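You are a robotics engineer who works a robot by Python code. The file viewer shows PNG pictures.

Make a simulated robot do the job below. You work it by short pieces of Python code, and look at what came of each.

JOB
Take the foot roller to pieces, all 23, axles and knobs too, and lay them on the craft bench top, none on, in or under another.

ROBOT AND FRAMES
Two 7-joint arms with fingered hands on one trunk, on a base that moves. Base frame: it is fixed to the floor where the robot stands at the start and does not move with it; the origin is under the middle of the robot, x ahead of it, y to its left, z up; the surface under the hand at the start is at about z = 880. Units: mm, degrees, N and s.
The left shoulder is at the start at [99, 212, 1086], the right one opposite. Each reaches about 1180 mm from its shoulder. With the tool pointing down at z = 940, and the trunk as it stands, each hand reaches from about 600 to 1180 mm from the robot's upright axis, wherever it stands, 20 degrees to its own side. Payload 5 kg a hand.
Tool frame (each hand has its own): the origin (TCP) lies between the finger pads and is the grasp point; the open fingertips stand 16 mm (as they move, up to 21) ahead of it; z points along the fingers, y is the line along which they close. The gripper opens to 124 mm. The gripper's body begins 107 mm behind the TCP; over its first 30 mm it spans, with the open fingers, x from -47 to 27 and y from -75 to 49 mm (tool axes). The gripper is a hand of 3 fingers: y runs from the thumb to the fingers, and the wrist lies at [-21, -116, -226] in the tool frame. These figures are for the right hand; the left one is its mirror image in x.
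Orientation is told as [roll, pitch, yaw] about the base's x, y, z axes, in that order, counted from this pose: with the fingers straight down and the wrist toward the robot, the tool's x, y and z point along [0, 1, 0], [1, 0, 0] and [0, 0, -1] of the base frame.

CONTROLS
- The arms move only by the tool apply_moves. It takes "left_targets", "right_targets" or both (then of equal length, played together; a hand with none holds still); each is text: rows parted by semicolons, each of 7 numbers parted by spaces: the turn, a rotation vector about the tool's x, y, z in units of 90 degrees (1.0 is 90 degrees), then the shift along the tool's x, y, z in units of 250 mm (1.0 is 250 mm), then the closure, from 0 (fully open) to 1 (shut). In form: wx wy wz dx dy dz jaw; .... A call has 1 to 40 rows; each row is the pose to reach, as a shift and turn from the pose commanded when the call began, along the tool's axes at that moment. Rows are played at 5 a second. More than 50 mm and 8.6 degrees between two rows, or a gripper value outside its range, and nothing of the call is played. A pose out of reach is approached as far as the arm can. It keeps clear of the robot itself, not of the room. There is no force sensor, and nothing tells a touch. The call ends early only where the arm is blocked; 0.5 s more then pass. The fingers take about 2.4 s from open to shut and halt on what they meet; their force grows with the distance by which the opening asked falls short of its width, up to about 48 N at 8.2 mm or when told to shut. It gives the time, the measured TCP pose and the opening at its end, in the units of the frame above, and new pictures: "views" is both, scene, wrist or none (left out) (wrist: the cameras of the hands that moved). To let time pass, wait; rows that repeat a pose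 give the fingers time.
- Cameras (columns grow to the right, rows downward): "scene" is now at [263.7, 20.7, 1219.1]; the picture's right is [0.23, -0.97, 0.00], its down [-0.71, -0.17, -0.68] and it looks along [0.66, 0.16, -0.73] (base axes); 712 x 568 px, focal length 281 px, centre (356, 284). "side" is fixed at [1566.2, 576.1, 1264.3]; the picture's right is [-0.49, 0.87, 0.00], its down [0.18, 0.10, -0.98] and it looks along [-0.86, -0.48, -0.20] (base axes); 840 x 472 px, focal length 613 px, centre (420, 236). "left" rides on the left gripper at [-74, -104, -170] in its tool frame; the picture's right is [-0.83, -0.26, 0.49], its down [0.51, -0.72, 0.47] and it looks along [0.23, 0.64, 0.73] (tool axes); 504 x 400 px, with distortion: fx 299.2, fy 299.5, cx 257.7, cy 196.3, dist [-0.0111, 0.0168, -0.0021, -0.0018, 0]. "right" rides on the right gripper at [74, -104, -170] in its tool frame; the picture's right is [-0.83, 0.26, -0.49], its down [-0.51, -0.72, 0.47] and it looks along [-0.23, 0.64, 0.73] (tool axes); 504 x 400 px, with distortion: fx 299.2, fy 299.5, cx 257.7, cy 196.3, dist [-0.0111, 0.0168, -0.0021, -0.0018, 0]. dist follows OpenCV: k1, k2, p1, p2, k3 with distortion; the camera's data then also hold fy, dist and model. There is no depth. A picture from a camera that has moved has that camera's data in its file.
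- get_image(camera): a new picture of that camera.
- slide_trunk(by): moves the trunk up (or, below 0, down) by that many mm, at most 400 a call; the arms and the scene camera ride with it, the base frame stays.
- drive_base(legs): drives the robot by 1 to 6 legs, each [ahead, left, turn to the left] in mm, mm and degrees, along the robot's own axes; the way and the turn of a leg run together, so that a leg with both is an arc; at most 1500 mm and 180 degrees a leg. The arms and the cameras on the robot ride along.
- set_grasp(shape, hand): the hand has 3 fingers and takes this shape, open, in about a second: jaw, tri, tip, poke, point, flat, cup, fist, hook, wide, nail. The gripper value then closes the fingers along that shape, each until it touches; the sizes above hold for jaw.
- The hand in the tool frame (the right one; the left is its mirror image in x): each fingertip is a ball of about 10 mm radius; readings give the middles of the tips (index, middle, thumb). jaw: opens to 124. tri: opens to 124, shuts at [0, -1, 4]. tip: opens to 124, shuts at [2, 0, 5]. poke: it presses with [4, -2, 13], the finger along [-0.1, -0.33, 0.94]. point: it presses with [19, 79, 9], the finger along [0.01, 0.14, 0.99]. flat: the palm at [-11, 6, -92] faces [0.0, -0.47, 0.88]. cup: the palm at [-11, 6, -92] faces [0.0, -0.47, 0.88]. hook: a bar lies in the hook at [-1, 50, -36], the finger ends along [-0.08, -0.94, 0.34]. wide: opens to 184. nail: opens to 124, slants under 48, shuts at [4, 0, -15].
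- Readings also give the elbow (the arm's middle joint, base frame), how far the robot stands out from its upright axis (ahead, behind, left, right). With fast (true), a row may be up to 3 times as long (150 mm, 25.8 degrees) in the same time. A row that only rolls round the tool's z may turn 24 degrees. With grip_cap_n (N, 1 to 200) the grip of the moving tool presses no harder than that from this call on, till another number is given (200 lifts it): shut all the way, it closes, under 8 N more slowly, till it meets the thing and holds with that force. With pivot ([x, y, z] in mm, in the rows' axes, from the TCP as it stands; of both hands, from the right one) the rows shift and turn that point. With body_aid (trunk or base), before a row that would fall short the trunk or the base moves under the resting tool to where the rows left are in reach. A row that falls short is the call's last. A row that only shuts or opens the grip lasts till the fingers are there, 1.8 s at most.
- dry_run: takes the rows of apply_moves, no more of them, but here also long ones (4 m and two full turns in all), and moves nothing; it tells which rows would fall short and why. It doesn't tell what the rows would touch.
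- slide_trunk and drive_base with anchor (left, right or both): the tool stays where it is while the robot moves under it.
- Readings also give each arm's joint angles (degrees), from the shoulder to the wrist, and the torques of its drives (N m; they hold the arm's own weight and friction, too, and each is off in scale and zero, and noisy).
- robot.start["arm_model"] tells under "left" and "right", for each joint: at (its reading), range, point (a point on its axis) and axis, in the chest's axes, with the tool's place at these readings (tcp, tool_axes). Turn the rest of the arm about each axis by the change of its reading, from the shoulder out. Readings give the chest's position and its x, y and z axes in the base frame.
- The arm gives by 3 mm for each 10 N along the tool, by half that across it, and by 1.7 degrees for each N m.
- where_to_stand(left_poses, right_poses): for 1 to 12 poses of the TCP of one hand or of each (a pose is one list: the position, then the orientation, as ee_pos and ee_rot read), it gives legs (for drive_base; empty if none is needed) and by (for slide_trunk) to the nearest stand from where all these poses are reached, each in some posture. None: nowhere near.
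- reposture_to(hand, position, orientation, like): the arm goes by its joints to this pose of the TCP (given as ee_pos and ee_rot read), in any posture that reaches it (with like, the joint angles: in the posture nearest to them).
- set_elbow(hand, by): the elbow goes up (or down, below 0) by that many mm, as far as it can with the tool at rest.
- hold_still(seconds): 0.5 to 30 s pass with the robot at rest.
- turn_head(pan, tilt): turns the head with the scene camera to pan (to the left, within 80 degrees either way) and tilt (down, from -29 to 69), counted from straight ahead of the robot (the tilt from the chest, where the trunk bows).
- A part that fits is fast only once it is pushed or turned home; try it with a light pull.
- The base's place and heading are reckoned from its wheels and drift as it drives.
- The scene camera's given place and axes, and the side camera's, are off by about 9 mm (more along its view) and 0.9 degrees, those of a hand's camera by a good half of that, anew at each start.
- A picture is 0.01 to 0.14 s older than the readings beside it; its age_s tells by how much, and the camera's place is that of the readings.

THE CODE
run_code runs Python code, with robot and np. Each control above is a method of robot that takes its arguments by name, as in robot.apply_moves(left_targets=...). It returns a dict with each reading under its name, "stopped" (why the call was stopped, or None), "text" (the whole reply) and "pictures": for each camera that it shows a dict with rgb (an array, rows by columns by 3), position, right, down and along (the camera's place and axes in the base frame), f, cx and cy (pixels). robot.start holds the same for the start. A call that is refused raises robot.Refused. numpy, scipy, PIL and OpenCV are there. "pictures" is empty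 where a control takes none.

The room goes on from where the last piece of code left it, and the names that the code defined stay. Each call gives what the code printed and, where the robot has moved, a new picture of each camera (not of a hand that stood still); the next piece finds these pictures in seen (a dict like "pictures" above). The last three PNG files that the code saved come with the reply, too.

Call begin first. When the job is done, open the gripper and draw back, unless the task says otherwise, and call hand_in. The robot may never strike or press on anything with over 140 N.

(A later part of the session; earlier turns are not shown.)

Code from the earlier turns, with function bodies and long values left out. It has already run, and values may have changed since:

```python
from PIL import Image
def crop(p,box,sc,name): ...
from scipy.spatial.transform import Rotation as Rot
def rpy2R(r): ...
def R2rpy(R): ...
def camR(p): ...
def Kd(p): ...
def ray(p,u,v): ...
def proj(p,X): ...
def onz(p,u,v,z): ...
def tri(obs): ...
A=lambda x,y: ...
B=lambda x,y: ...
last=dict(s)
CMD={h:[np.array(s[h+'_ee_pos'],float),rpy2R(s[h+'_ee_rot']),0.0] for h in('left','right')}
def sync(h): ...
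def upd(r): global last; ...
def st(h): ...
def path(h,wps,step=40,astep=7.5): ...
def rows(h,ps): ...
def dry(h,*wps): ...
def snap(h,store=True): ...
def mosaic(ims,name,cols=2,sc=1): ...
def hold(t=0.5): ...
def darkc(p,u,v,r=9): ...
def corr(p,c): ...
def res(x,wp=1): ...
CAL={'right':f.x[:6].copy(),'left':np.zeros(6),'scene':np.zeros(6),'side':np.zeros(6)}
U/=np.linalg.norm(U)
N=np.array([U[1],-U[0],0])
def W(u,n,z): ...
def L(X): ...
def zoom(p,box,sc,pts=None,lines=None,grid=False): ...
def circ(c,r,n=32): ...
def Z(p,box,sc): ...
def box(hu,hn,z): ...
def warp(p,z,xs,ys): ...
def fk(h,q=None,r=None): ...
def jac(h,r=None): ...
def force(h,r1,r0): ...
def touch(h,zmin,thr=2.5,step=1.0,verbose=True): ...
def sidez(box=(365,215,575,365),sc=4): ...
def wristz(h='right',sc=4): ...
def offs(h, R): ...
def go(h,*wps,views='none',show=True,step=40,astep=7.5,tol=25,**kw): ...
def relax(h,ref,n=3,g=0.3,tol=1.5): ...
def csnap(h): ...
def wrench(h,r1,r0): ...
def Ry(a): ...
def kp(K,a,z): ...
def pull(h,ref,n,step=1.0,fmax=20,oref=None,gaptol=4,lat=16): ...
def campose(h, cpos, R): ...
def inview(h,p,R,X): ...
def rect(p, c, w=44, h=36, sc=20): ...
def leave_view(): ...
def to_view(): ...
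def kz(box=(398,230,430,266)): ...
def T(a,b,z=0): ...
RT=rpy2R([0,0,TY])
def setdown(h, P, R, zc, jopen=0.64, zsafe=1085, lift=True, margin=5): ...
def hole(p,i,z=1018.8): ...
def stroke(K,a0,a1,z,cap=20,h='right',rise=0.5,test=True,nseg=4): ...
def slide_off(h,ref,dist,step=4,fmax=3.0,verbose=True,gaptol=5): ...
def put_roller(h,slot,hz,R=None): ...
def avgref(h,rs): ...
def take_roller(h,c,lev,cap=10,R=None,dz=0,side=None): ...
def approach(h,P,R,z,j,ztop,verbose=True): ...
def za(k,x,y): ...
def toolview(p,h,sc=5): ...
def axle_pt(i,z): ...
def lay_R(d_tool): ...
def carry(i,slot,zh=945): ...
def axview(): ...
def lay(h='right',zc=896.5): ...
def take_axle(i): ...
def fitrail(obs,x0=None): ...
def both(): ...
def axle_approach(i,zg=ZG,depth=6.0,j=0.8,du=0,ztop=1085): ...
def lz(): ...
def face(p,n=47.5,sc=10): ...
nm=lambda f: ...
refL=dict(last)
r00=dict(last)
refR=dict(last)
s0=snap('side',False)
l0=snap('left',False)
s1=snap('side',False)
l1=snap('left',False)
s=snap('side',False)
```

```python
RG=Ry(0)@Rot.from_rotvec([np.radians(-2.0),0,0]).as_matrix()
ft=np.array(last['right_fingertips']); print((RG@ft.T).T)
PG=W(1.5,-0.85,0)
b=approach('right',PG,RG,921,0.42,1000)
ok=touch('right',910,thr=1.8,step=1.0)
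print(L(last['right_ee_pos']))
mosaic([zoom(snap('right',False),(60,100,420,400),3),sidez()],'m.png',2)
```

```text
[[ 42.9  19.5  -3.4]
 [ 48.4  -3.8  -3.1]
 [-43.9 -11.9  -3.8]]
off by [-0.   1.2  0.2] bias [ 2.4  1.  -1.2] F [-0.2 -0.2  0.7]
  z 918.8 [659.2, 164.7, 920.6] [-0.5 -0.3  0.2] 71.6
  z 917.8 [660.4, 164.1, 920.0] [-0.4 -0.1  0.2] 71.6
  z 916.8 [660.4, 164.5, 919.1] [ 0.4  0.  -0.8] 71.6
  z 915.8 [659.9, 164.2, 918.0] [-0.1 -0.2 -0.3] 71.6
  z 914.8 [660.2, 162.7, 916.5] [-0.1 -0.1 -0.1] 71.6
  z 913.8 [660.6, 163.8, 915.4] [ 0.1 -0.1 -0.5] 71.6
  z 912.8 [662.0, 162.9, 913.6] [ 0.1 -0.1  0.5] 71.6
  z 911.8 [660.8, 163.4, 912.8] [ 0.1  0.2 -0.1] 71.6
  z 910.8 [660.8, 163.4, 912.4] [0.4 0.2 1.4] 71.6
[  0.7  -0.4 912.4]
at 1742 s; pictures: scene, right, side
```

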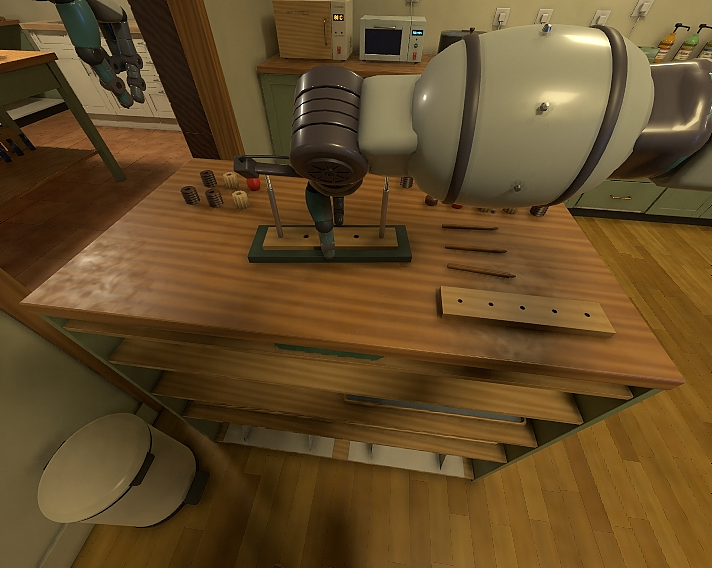

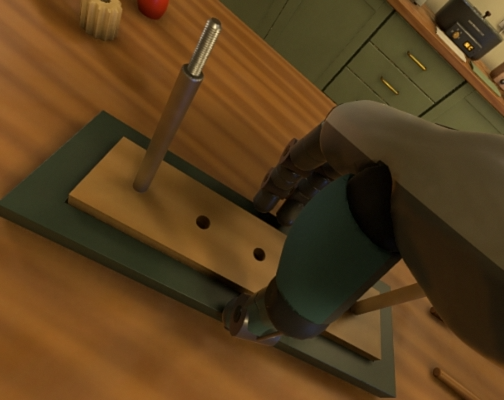

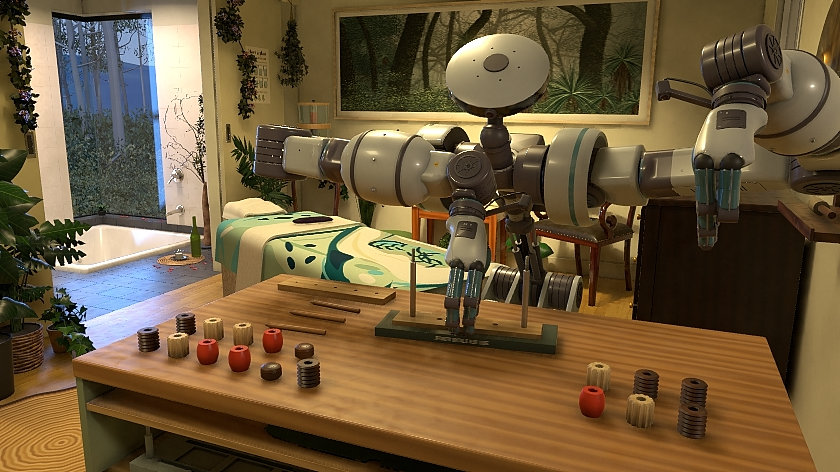

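```python
r0=dict(last)
go('right',dict(d=[0,0,0.5]),dict(j=0.52,n=4,jramp=True),dict(n=2),grip_cap_n=15); print(force('right',last,r0),last['right_fingertips'])
go('right',dict(j=1.0),dict(n=4)); print(force('right',last,r0),last['right_fingertips'])
ok=pull('right',r0,12,step=1.0,fmax=8,gaptol=2.5,lat=8)
mosaic([zoom(snap('right',False),(60,100,420,400),2),sidez()],'m.png',2)
```

```text
right t 1743.6 pos [658.9 163.6 913.1] rot [-0.2 -1.8 14.7] gap 59.3 err [-3.7 -1.4  1.8] q [133.3  18.4 -93.9 114.9  57.5 -81.2  85.7]
[-3.6 -1.2  1.1] [[8.9, 36.8, 4.9], [-15.4, 38.7, 4.0], [-0.3, -42.8, 3.1]]
right t 1744.9 pos [658.7 163.5 913.2] rot [-0.3 -1.8 14.7] gap 57.6 err [-3.9 -1.5  1.9] q [133.3  18.4 -93.9 115.   57.5 -81.3  85.9]
[-4.3 -1.7  1.6] [[8.9, 36.8, 4.9], [-16.4, 37.2, 4.1], [0.5, -42.1, 3.9]]
912.3 [658.5, 163.4, 913.3] [-3.  -0.6 -1.9] 57.5
913.3 [658.4, 163.3, 913.5] [-2.7 -0.6 -3.3] 57.4
914.3 [660.1, 164.4, 918.7] [-2.8 -0.9  5.5] 49.0
at 1746 s; pictures: scene, right, side, m.png
```

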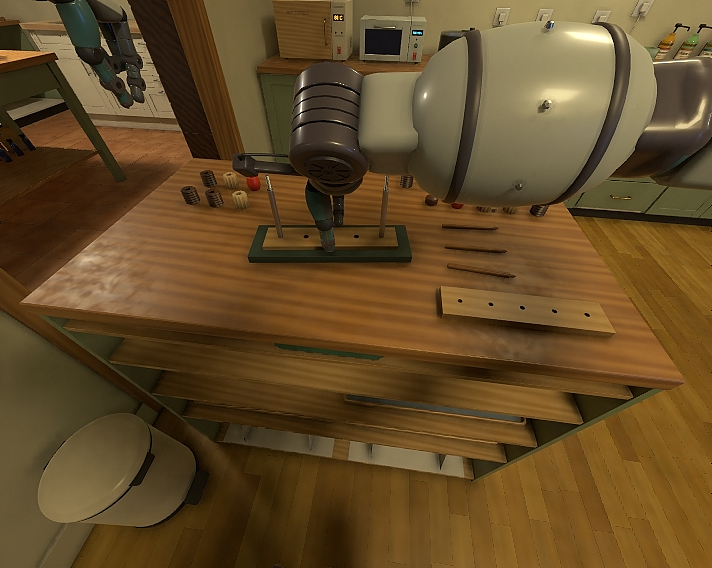

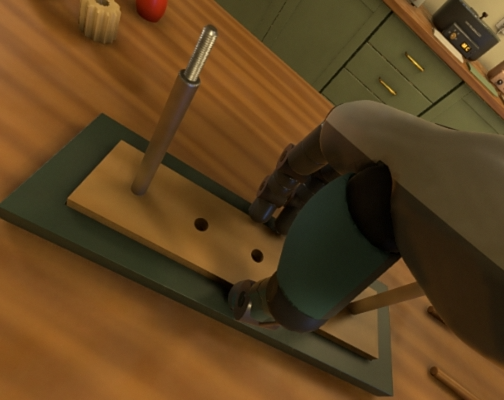

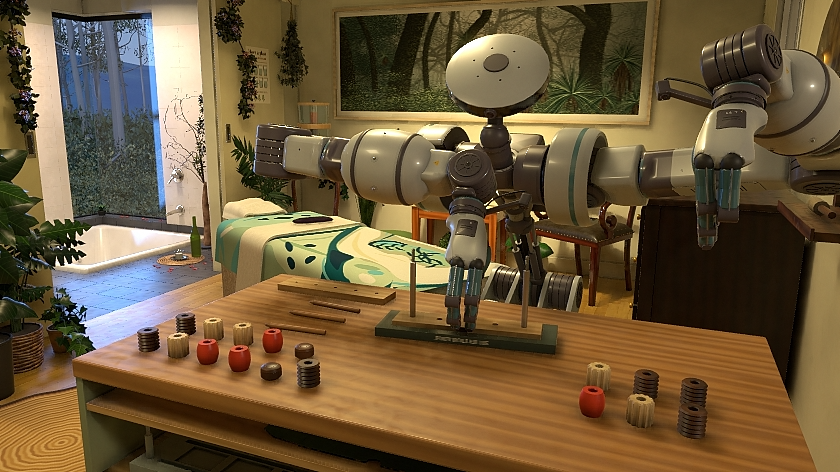

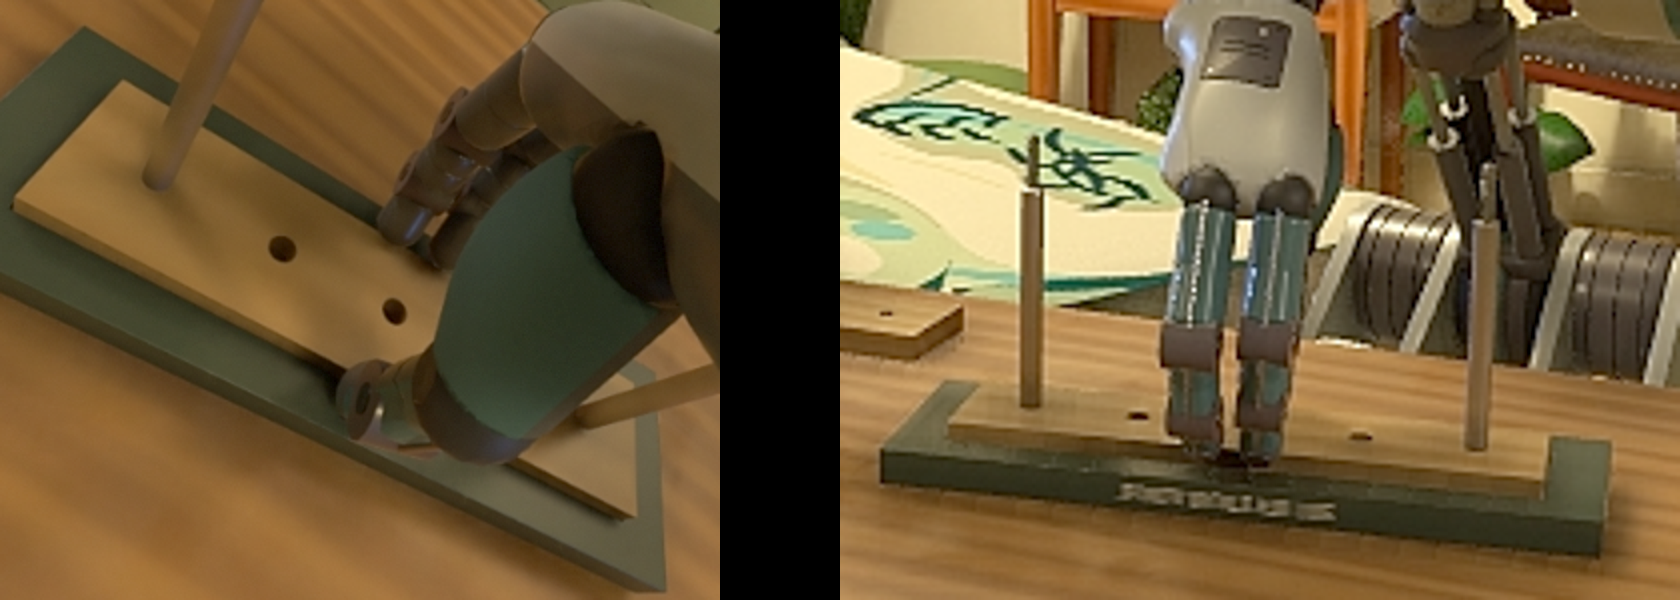

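```python
go('right',dict(j=0.6),dict(j=0.48,n=3,jramp=True),dict(d=[0,0,8],step=3),dict(n=2)); print(last['right_fingertips'])
RG=Ry(0)@Rot.from_rotvec([np.radians(-0.6),0,0]).as_matrix()
go('right',dict(d=[0,0,15],R=RG),show=False)
ft=np.array(last['right_fingertips']); print((RG@ft.T).T)
b=approach('right',PG,RG,921,0.48,940)
r0=dict(last)
ok=touch('right',909,thr=1.8,step=1.0)
print(L(last['right_ee_pos']),last['right_fingertips'])
mosaic([zoom(snap('right',False),(160,150,340,360),4),zoom(snap('side',False),(420,280,520,360),8)],'m.png',2)
```

```text
right t 1748.9 pos [660.9 164.2 922.5] rot [-0.2 -1.7 14.9] gap 63.6 err [-1.7 -0.8  0.2] q [133.8  18.5 -93.1 114.8  58.4 -81.6  85.1]
[[8.0, 41.8, 4.7], [-16.1, 42.3, 5.3], [0.0, -43.7, 4.3]]
[[ 38.4  18.4  -4.3]
 [ 45.1  -4.7  -4.9]
 [-42.2 -11.2  -4.8]]
off by [-0.4  2.5 -0.1] bias [ 2.1  2.  -1.4] F [-0.7 -0.4  1.5]
  z 918.6 [659.1, 164.9, 920.5] [ 0.2  0.2 -0.7] 63.6
  z 917.6 [659.4, 164.0, 917.7] [-0.1  0.2 -0.7] 63.6
  z 916.6 [659.7, 164.5, 916.4] [-0.2 -0.4 -0.2] 63.6
  z 915.6 [659.7, 164.5, 916.3] [ 0.5  0.4 -1.7] 63.6
  z 914.6 [658.8, 164.2, 915.4] [ 0.2  0.9 -1.7] 63.7
  z 913.6 [661.2, 163.8, 914.0] [ 0.3  0.  -0.6] 63.7
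  z 912.6 [658.9, 163.3, 913.2] [ 0.1  0.1 -0.6] 63.7
  z 911.6 [660.6, 165.2, 913.6] [-0.4  0.   1. ] 64.1
  z 910.6 [660.1, 165.6, 913.4] [ 0.5 -0.4  3.2] 64.7
[  3.   -0.5 913.4] [[8.0, 41.8, 4.7], [-16.1, 42.3, 5.3], [-0.4, -43.7, 4.2]]
at 1758 s; pictures: scene, right, side, m.png
```

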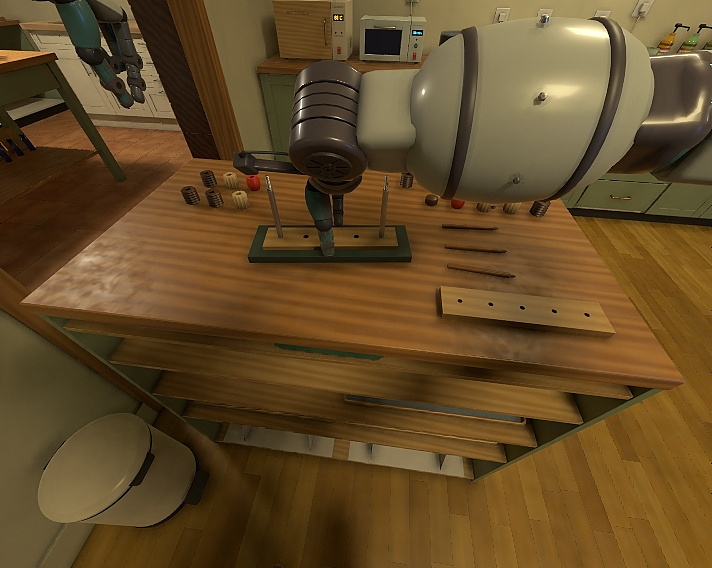

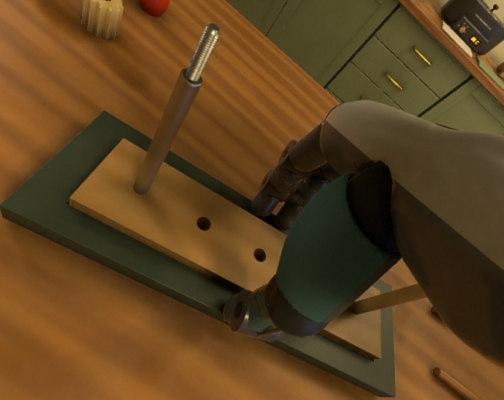

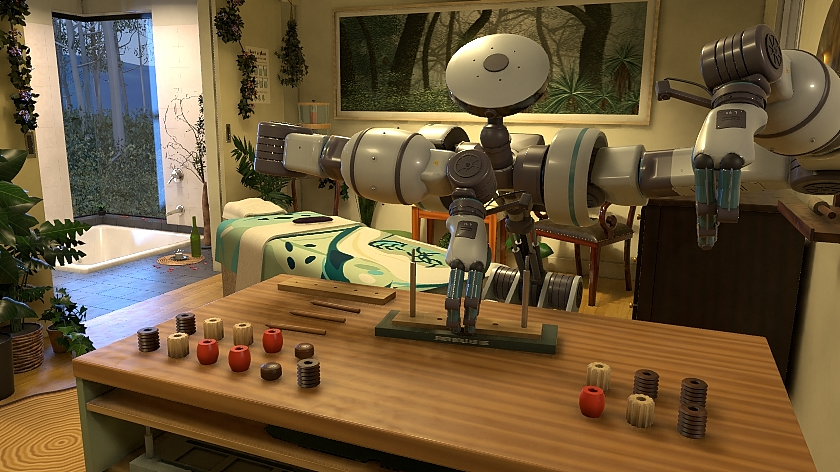

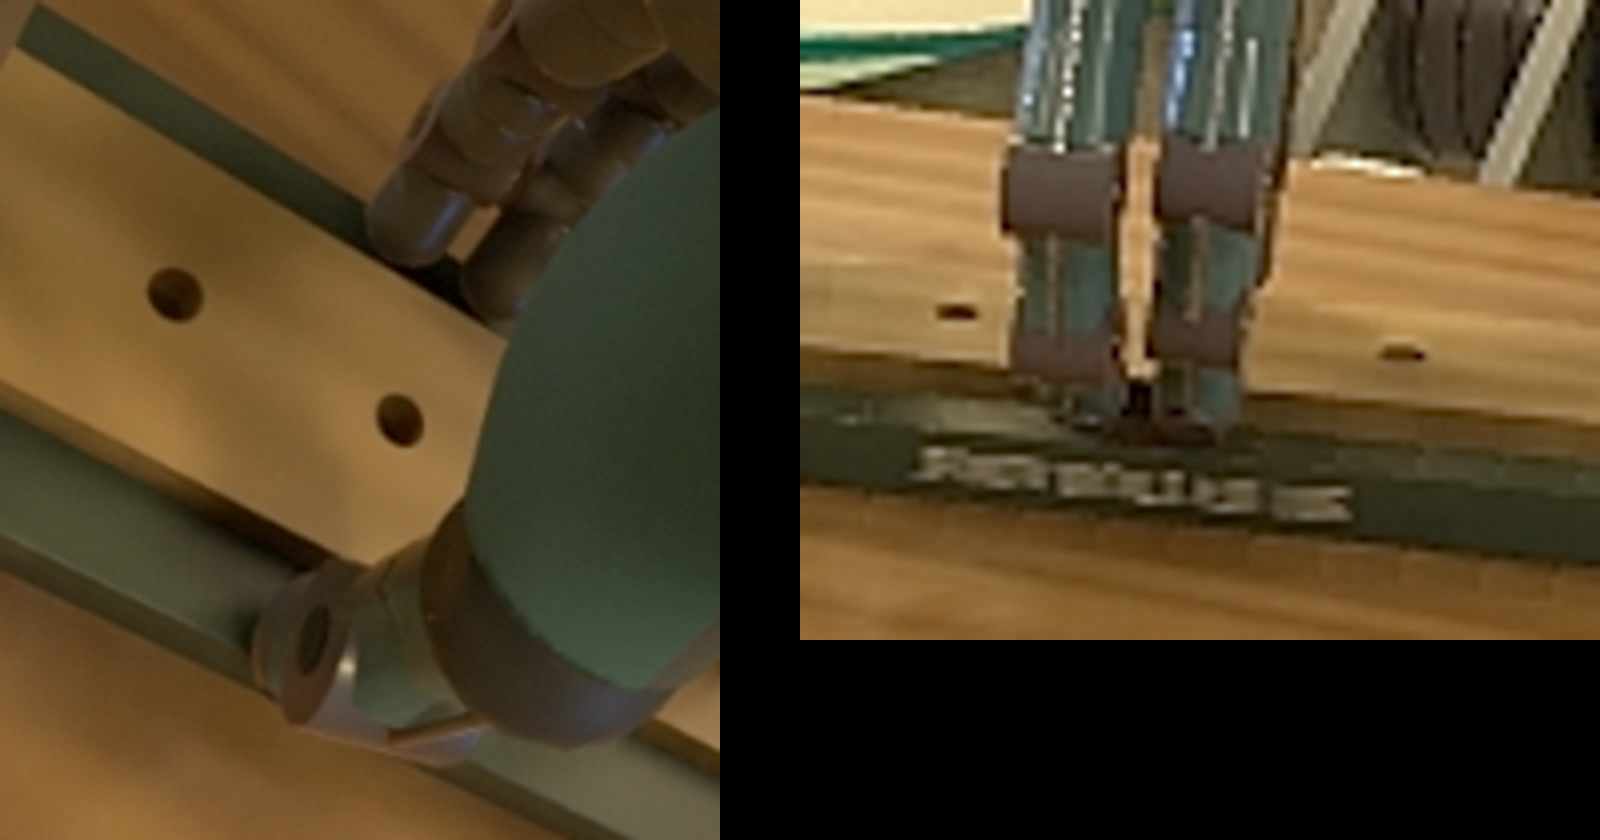

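```python
go('right',dict(d=[0,0,1.0]),dict(j=0.55,n=5,jramp=True),dict(n=2),grip_cap_n=10); print(force('right',last,r0),last['right_fingertips'],L(last['right_ee_pos']))
go('right',dict(j=0.62,n=4,jramp=True),dict(n=4)); print(force('right',last,r0),last['right_fingertips'],L(last['right_ee_pos']))
mosaic([zoom(snap('right',False),(160,150,340,360),4),zoom(snap('side',False),(420,280,520,360),8)],'m.png',2)
```

```text
right t 1760.2 pos [660.9 166.6 914. ] rot [-0.1 -0.4 14.9] gap 55.7 err [-1.4  0.5  2.4] q [134.   18.1 -94.2 113.8  59.6 -80.5  85. ]
[0.4 0.7 2.1] [[8.5, 37.3, 4.9], [-16.2, 36.6, 5.1], [-0.3, -38.2, 2.8]] [  3.8   0.5 914. ]
right t 1762.0 pos [660.6 166.6 914.2] rot [-0.2 -0.5 15. ] gap 53.3 err [-1.7  0.5  2.6] q [134.   18.1 -94.2 113.9  59.5 -80.5  85. ]
[0.7 0.8 1.8] [[7.7, 34.7, 4.5], [-15.7, 36.6, 4.0], [-0.2, -37.1, 2.7]] [  3.9   0.2 914.2]
at 1762 s; pictures: scene, right, side, m.png
```

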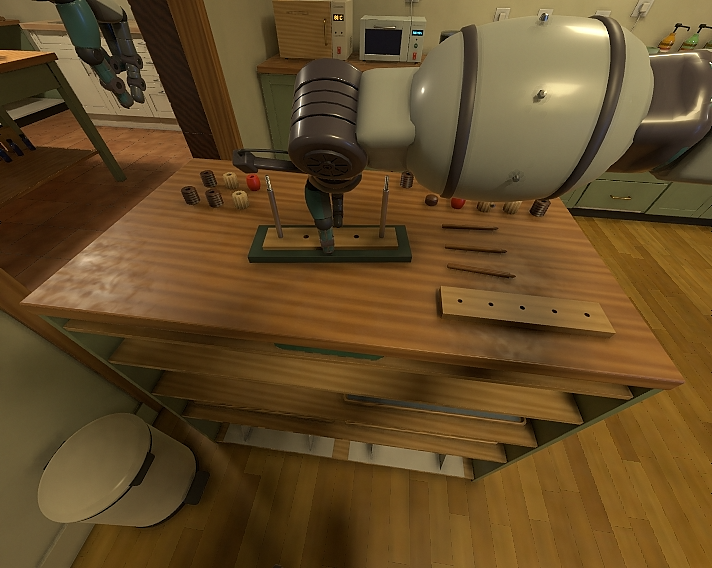

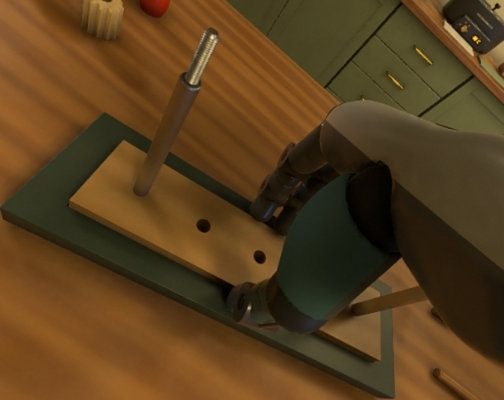

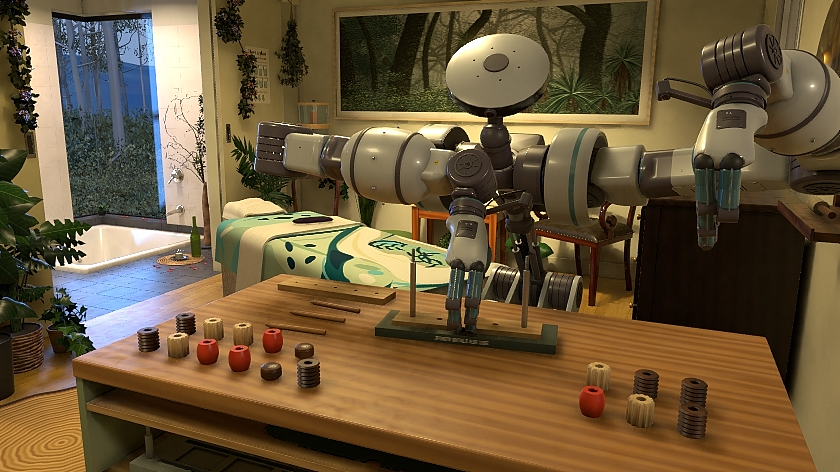

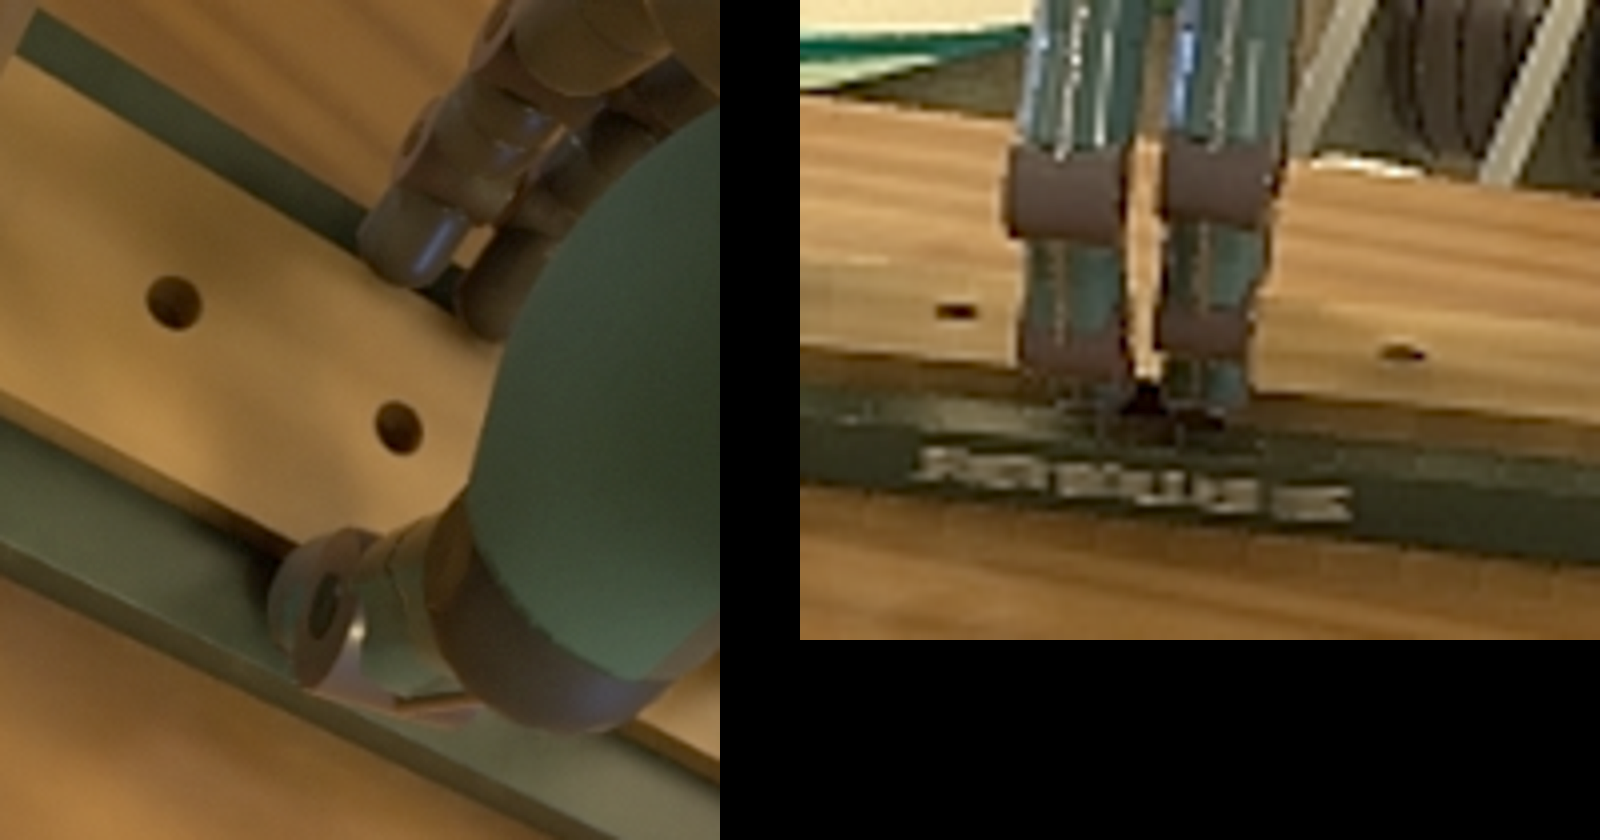

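```python
ok=pull('right',r0,7,step=1.0,fmax=8,gaptol=1.6,lat=8)
hold(1); print(last['right_finger_gap'],last['right_fingertips'])
mosaic([zoom(snap('right',False),(0,80,420,400),2),sidez()],'m.png',2)
```

```text
912.6 [660.6, 166.2, 914.3] [-0.1  1.6  1.6] 53.3
913.6 [660.8, 166.1, 914.4] [0.3 0.9 1.4] 52.9
914.6 [660.2, 165.5, 915.8] [0.6 1.3 1.5] 51.5
47.3 [[7.7, 31.7, 3.8], [-15.6, 34.1, 4.8], [-0.2, -33.3, 3.7]]
at 1765 s; pictures: scene, right, side, m.png
```

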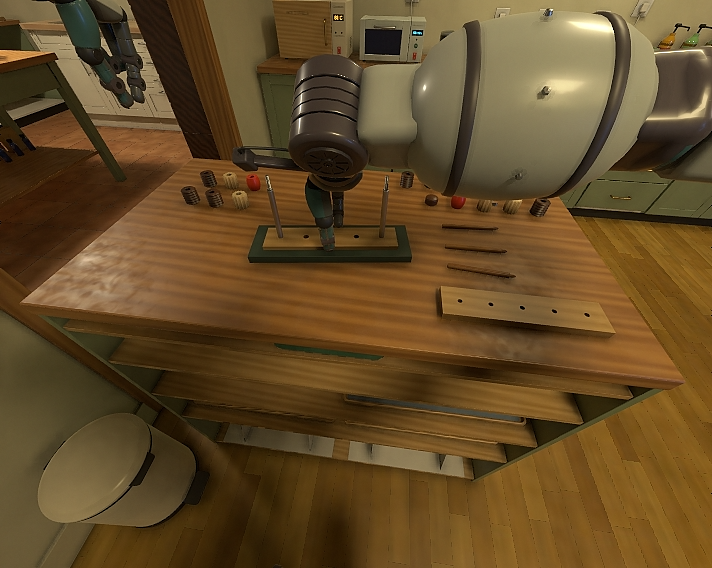

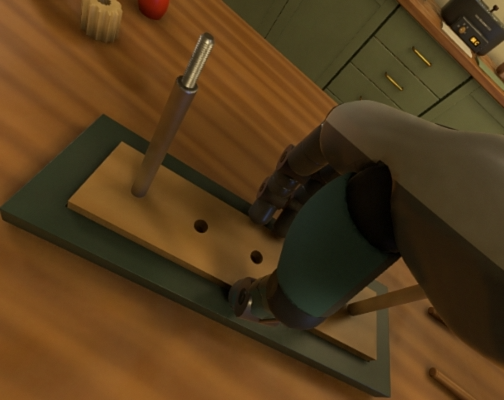

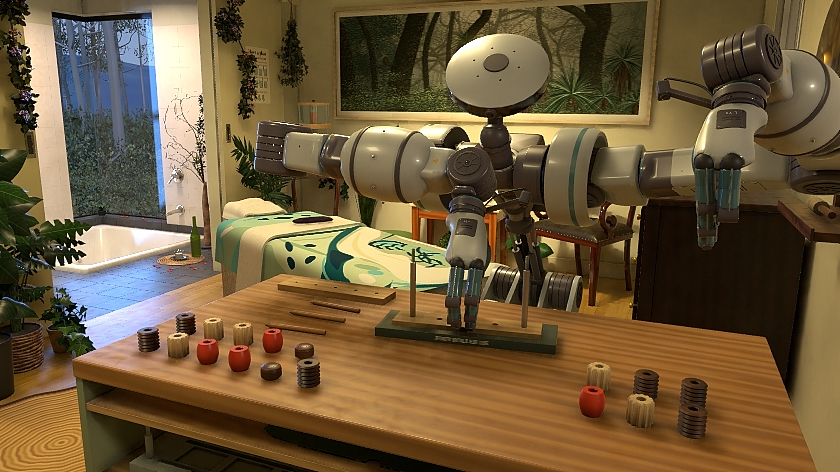

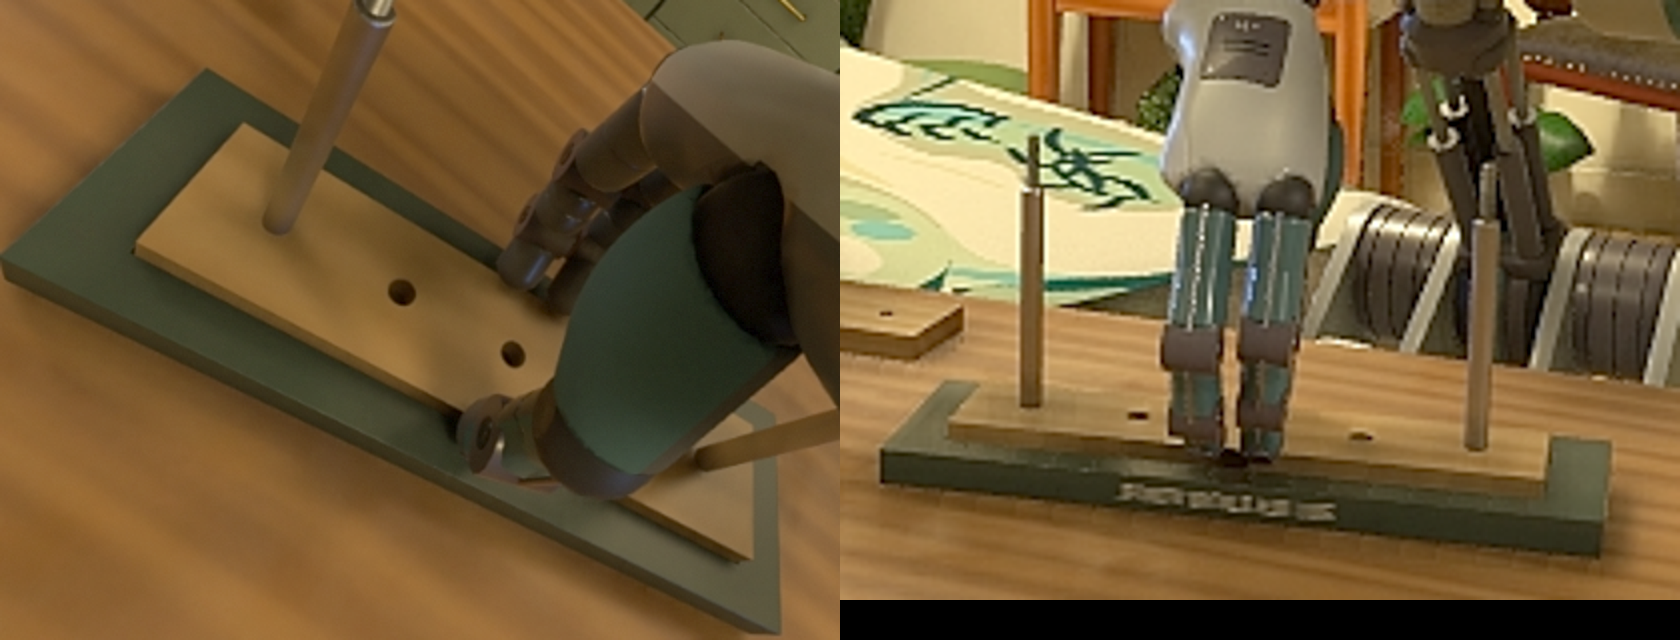

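```python
go('right',dict(j=0.57),dict(j=0.46,n=3,jramp=True),dict(d=[0,0,10],step=3),dict(n=2))
print(last['left_elbow'],fk('left')[2])
print({k:v for k,v in last.items() if 'head' in k or 'stands' in k or 'out' in k})
p0=snap('scene',False); print(p0['along'])
def RL(phi,lean):
    f=np.radians(phi); l=np.radians(lean); a=np.cos(f)*N-np.sin(f)*U; y=-np.cos(f)*U-np.sin(f)*N
    z=np.sin(l)*a-np.cos(l)*np.array([0,0,1.]); return np.c_[np.cross(y,z),y,z],a
r=upd(robot.turn_head(pan=70,tilt=25)); pL=r['pictures']['scene']
Image.fromarray(zoom(pL,(0,0,712,568),2)).save('h.png')
```

```text
right t 1767.8 pos [660.8 164.8 924.8] rot [-0.2 -0.5 15. ] gap 66.4 err [-1.5 -1.3  0.2] q [134.6  18.3 -93.4 113.8  60.4 -81.   84.4]
[198.7, 675.0, 1172.6] [[  96.1  128.3 1102.6]
 [  96.1  212.1 1102.6]
 [ 116.6  353.1 1120.1]
 [ 197.1  675.7 1174. ]
 [ 330.4  652.  1228.2]
 [ 587.1  532.1 1327.7]
 [ 620.   535.4 1283.8]]
{'robot x, y, heading': [3.3, 0.5, -0.0], 'stands out': [757.0, 295.0, 754.0, 394.0], 'head pan, tilt': [13.6, 47.0], "right joints allow a turn about the tool's z of": [130.0, -230.0], "left joints allow a turn about the tool's z of": [170.0, -160.0]}
[ 0.7  0.2 -0.7]
at 1769 s; pictures: scene, right, side, h.png
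```

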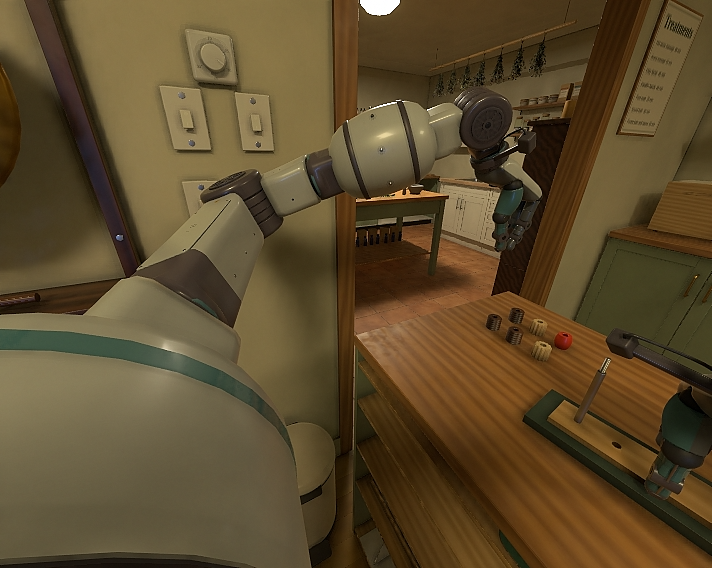

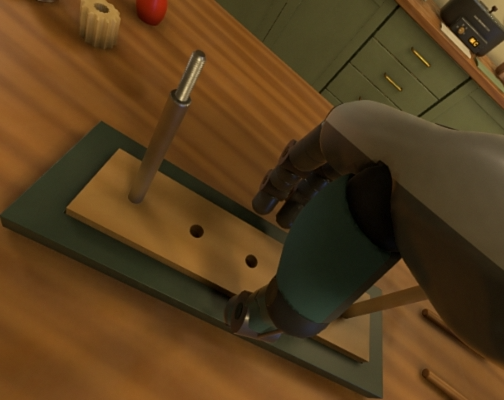

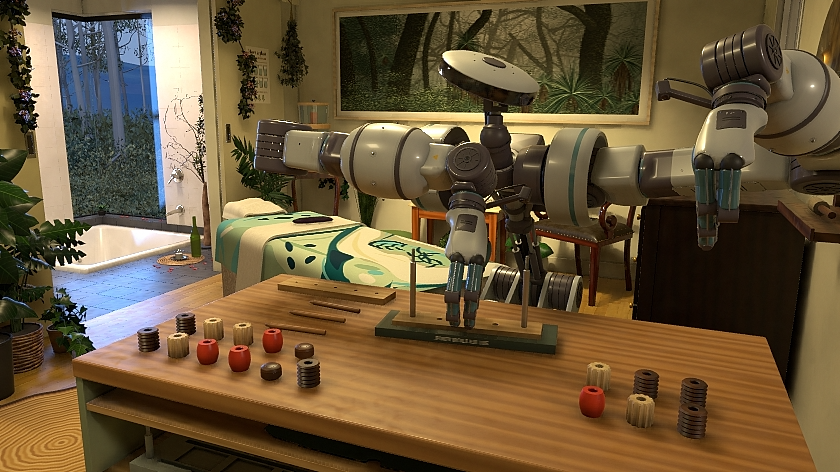

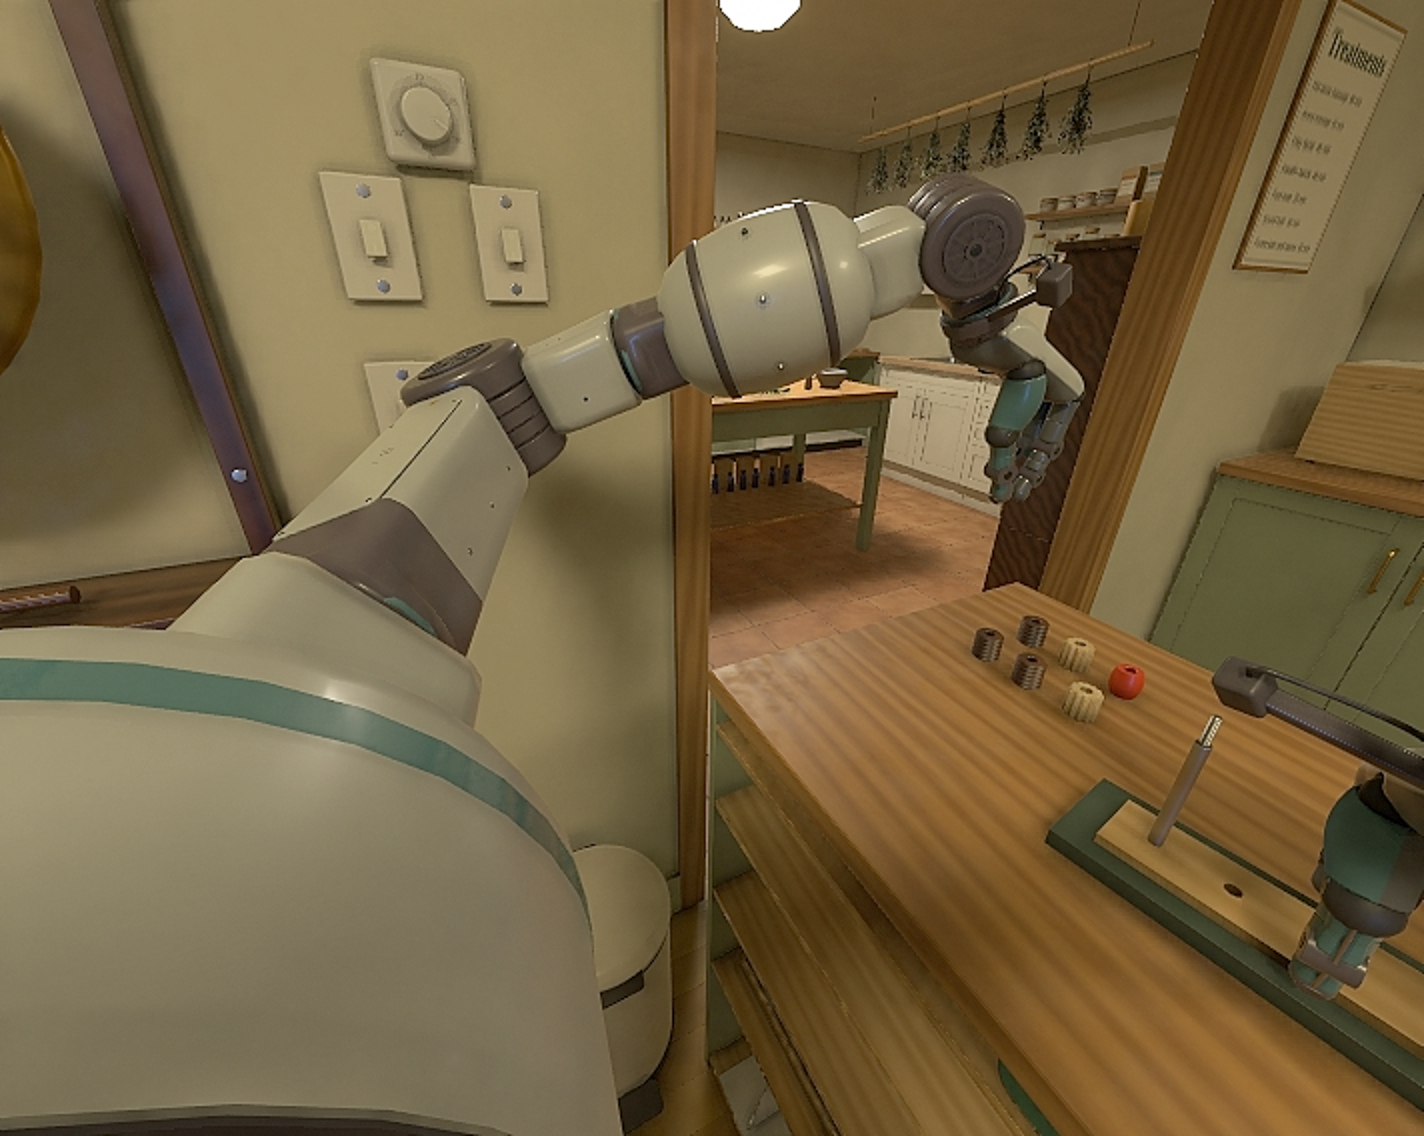

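```python
pc=corr(pL,CAL['scene']) if 'scene' in CAL else pL
for uv in [(341,453),(351,449),(336,456)]: print(onz(pL,*uv,0),onz(pc,*uv,0))
X=onz(pL,341,453,0); nrm=T(0,1,0)-T(0,0,0)
def onwall(p,u,v):
    o,r=ray(p,u,v); return o+r*((X-o)@nrm)/(r@nrm)
for uv in [(160,86),(200,88),(211,150),(235,92),(274,151),(183,181),(190,215),(130,278),(0,300)]: print(uv,onwall(pL,*uv))
upd(robot.turn_head(pan=13.6,tilt=47))
for phi in (20,40,55):
    R_,a_=RL(phi,60); P_=W(95.7,-0.7,985)
    print(phi,robot.where_to_stand(left_poses=[list(P_)+list(R2rpy(R_))])['text'][:200] if 'R2rpy' in globals() else '')
    dry('left',dict(p=P_-60*a_+[0,0,110],R=R_),dict(p=P_-45*a_),dict(p=P_))
```

```text
[437.2 930.9   0. ] [451.8 918.1   0. ]
[487.7 933.5   0. ] [502.3 921.2   0. ]
[411.2 925.1   0. ] [425.7 912.    0. ]
(160, 86) [  67.4  893.8 1399.8]
(200, 88) [ 141.4  901.2 1402. ]
(211, 150) [ 139.1  901.  1280.6]
(235, 92) [ 211.6  908.3 1399.8]
(274, 151) [ 283.7  915.5 1278.9]
(183, 181) [  67.   893.7 1214.8]
(190, 215) [  64.3  893.5 1136.1]
(130, 278) [-94.7 877.5 997.5]
(0, 300) [-323.3  854.5  990.2]
20 legs: []
by: 0.0
every row is in reach
left fingertips at the last pose, as now bent (base frame): [[638.0, 244.0, 981.0], [594.0, 265.0, 1026.0], [641.0, 268.0, 985.0]]
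40 legs: []
by: 0.0
every row is in reach
left fingertips at the last pose, as now bent (base frame): [[634.0, 244.0, 981.0], [599.0, 279.0, 1026.0], [645.0, 266.0, 985.0]]
55 legs: []
by: 0.0
every row is in reach
left fingertips at the last pose, as now bent (base frame): [[631.0, 245.0, 981.0], [607.0, 287.0, 1026.0], [647.0, 264.0, 985.0]]
at 1771 s; pictures: scene, side
```

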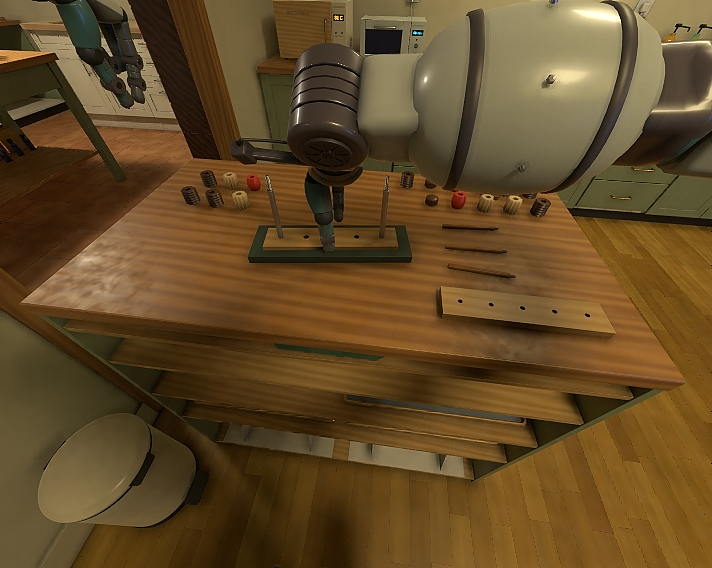

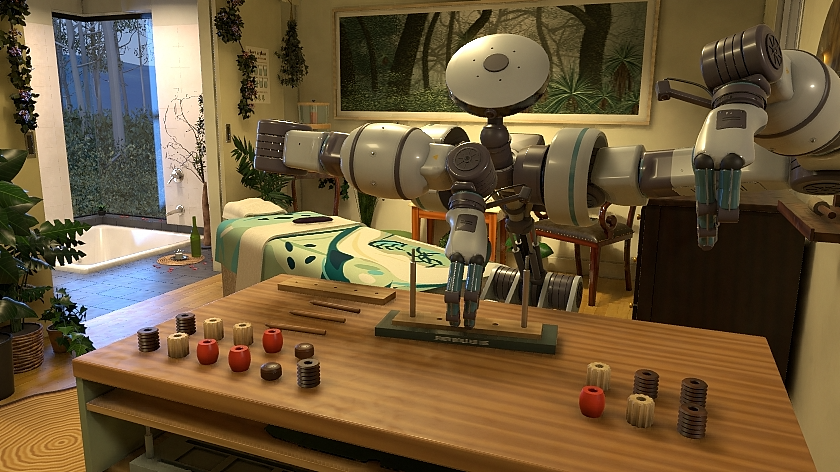

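```python
RLp,aL=RL(45,60); ROD0=W(95.7,-0.7,985)
GL=ROD0-RLp@[-1.5,0,2.0]
go('left',dict(p=GL-70*aL+[0,0,115],R=RLp,j=0.76,astep=6)); print(fk('left')[2],last['stands out'])
go('left',dict(p=GL-45*aL+[0,0,30],step=20),dict(p=GL-35*aL,step=10)); print(fk('left')[2],last['left_fingertips'])
```

```text
left t 1776.2 pos [ 574.3  292.8 1104.6] rot [  60.    -0.1 -120. ] gap 28.8 err [-0.6  1.9  2.3] q [  -6.9   86.    62.4  125.8  142.   -55.  -115. ]
[[  95.8  128.  1105.9]
 [  95.8  211.8 1105.9]
 [  89.1  355.  1098.5]
 [ 107.1  691.3 1093.6]
 [ 236.6  646.2 1143.1]
 [ 472.9  486.1 1236.3]
 [ 489.3  438.4 1214.4]] [750.0, 294.0, 772.0, 395.0]
left t 1778.4 pos [606.3 274.4 987.5] rot [  60.    -0.2 -120. ] gap 28.8 err [1.1 1.2 0.2] q [ -12.5   88.6   50.2  125.9  142.2  -43.8 -129.1]
[[  96.   128.1 1105.9]
 [  96.   211.9 1105.9]
 [  93.4  355.4 1103.5]
 [ 123.3  690.9 1099.5]
 [ 259.6  639.6 1106.2]
 [ 505.7  468.2 1119.7]
 [ 522.1  420.5 1097.8]] [[-1.0, 24.1, 4.4], [13.3, -4.3, -57.0], [-0.9, -26.6, 4.4]]
at 1778 s; pictures: scene, left, side
```

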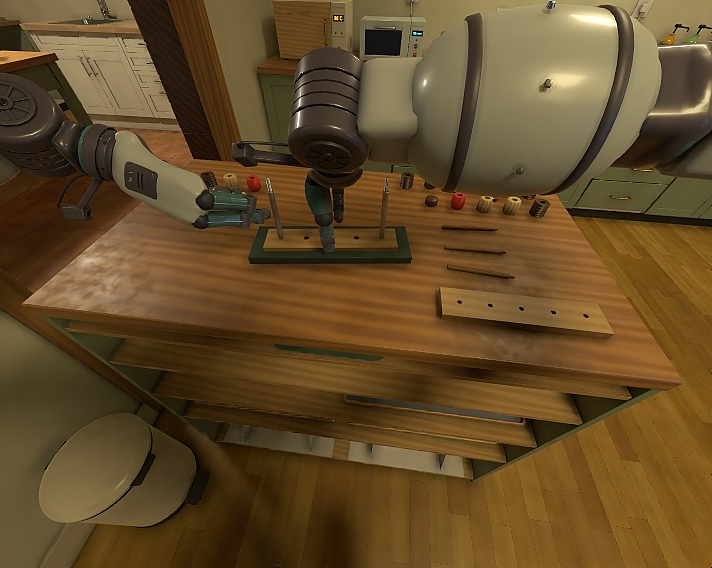

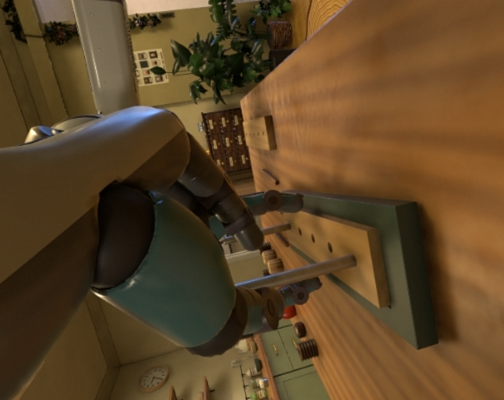

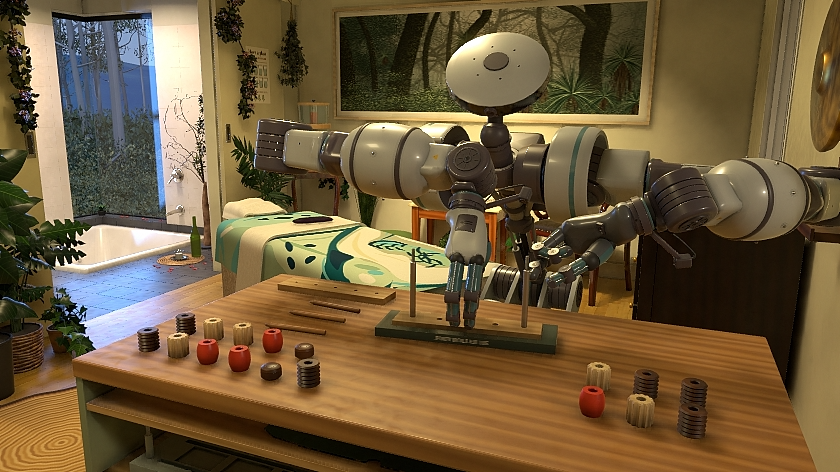

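```python
e=[]
for d in (24,16,10):
    r=go('left',dict(p=GL-d*aL,step=4),show=False); e.append(np.array(r['left_ee_pos'])-CMD['left'][0])
bL=-np.mean(e,0)*0.8
pa=csnap('left')
go('left',dict(p=GL+bL-3*aL,step=3),show=False); go('left',dict(p=GL+bL,step=3)); print(RLp.T@(ROD0-last['left_ee_pos']))
rodl=[np.array([W(95.7,-0.7,908),W(95.7,-0.7,1027.5)])]
pl=csnap('left'); pr=csnap('right'); ps_=csnap('side') if 'side' in CAL else snap('side',False)
tips=np.array(last['left_ee_pos'])+(rpy2R(last['left_ee_rot'])@np.array(last['left_fingertips']).T).T
mosaic([zoom(pl,(200,180,400,340),4,tips,rodl),zoom(pr,(90,20,290,220),4,tips,rodl),zoom(ps_,(480,230,600,350),6,tips,rodl)],'m.png',2)
```

```text
left t 1782.3 pos [633.9 253.9 987. ] rot [  60.    0. -120.] gap 28.8 err [-0.9 -0.9  1.5] q [ -13.4   94.5   49.2  123.9  145.9  -39.5 -131.6]
[-1.  -2.3  2.2]
at 1782 s; pictures: scene, left, side, m.png
```

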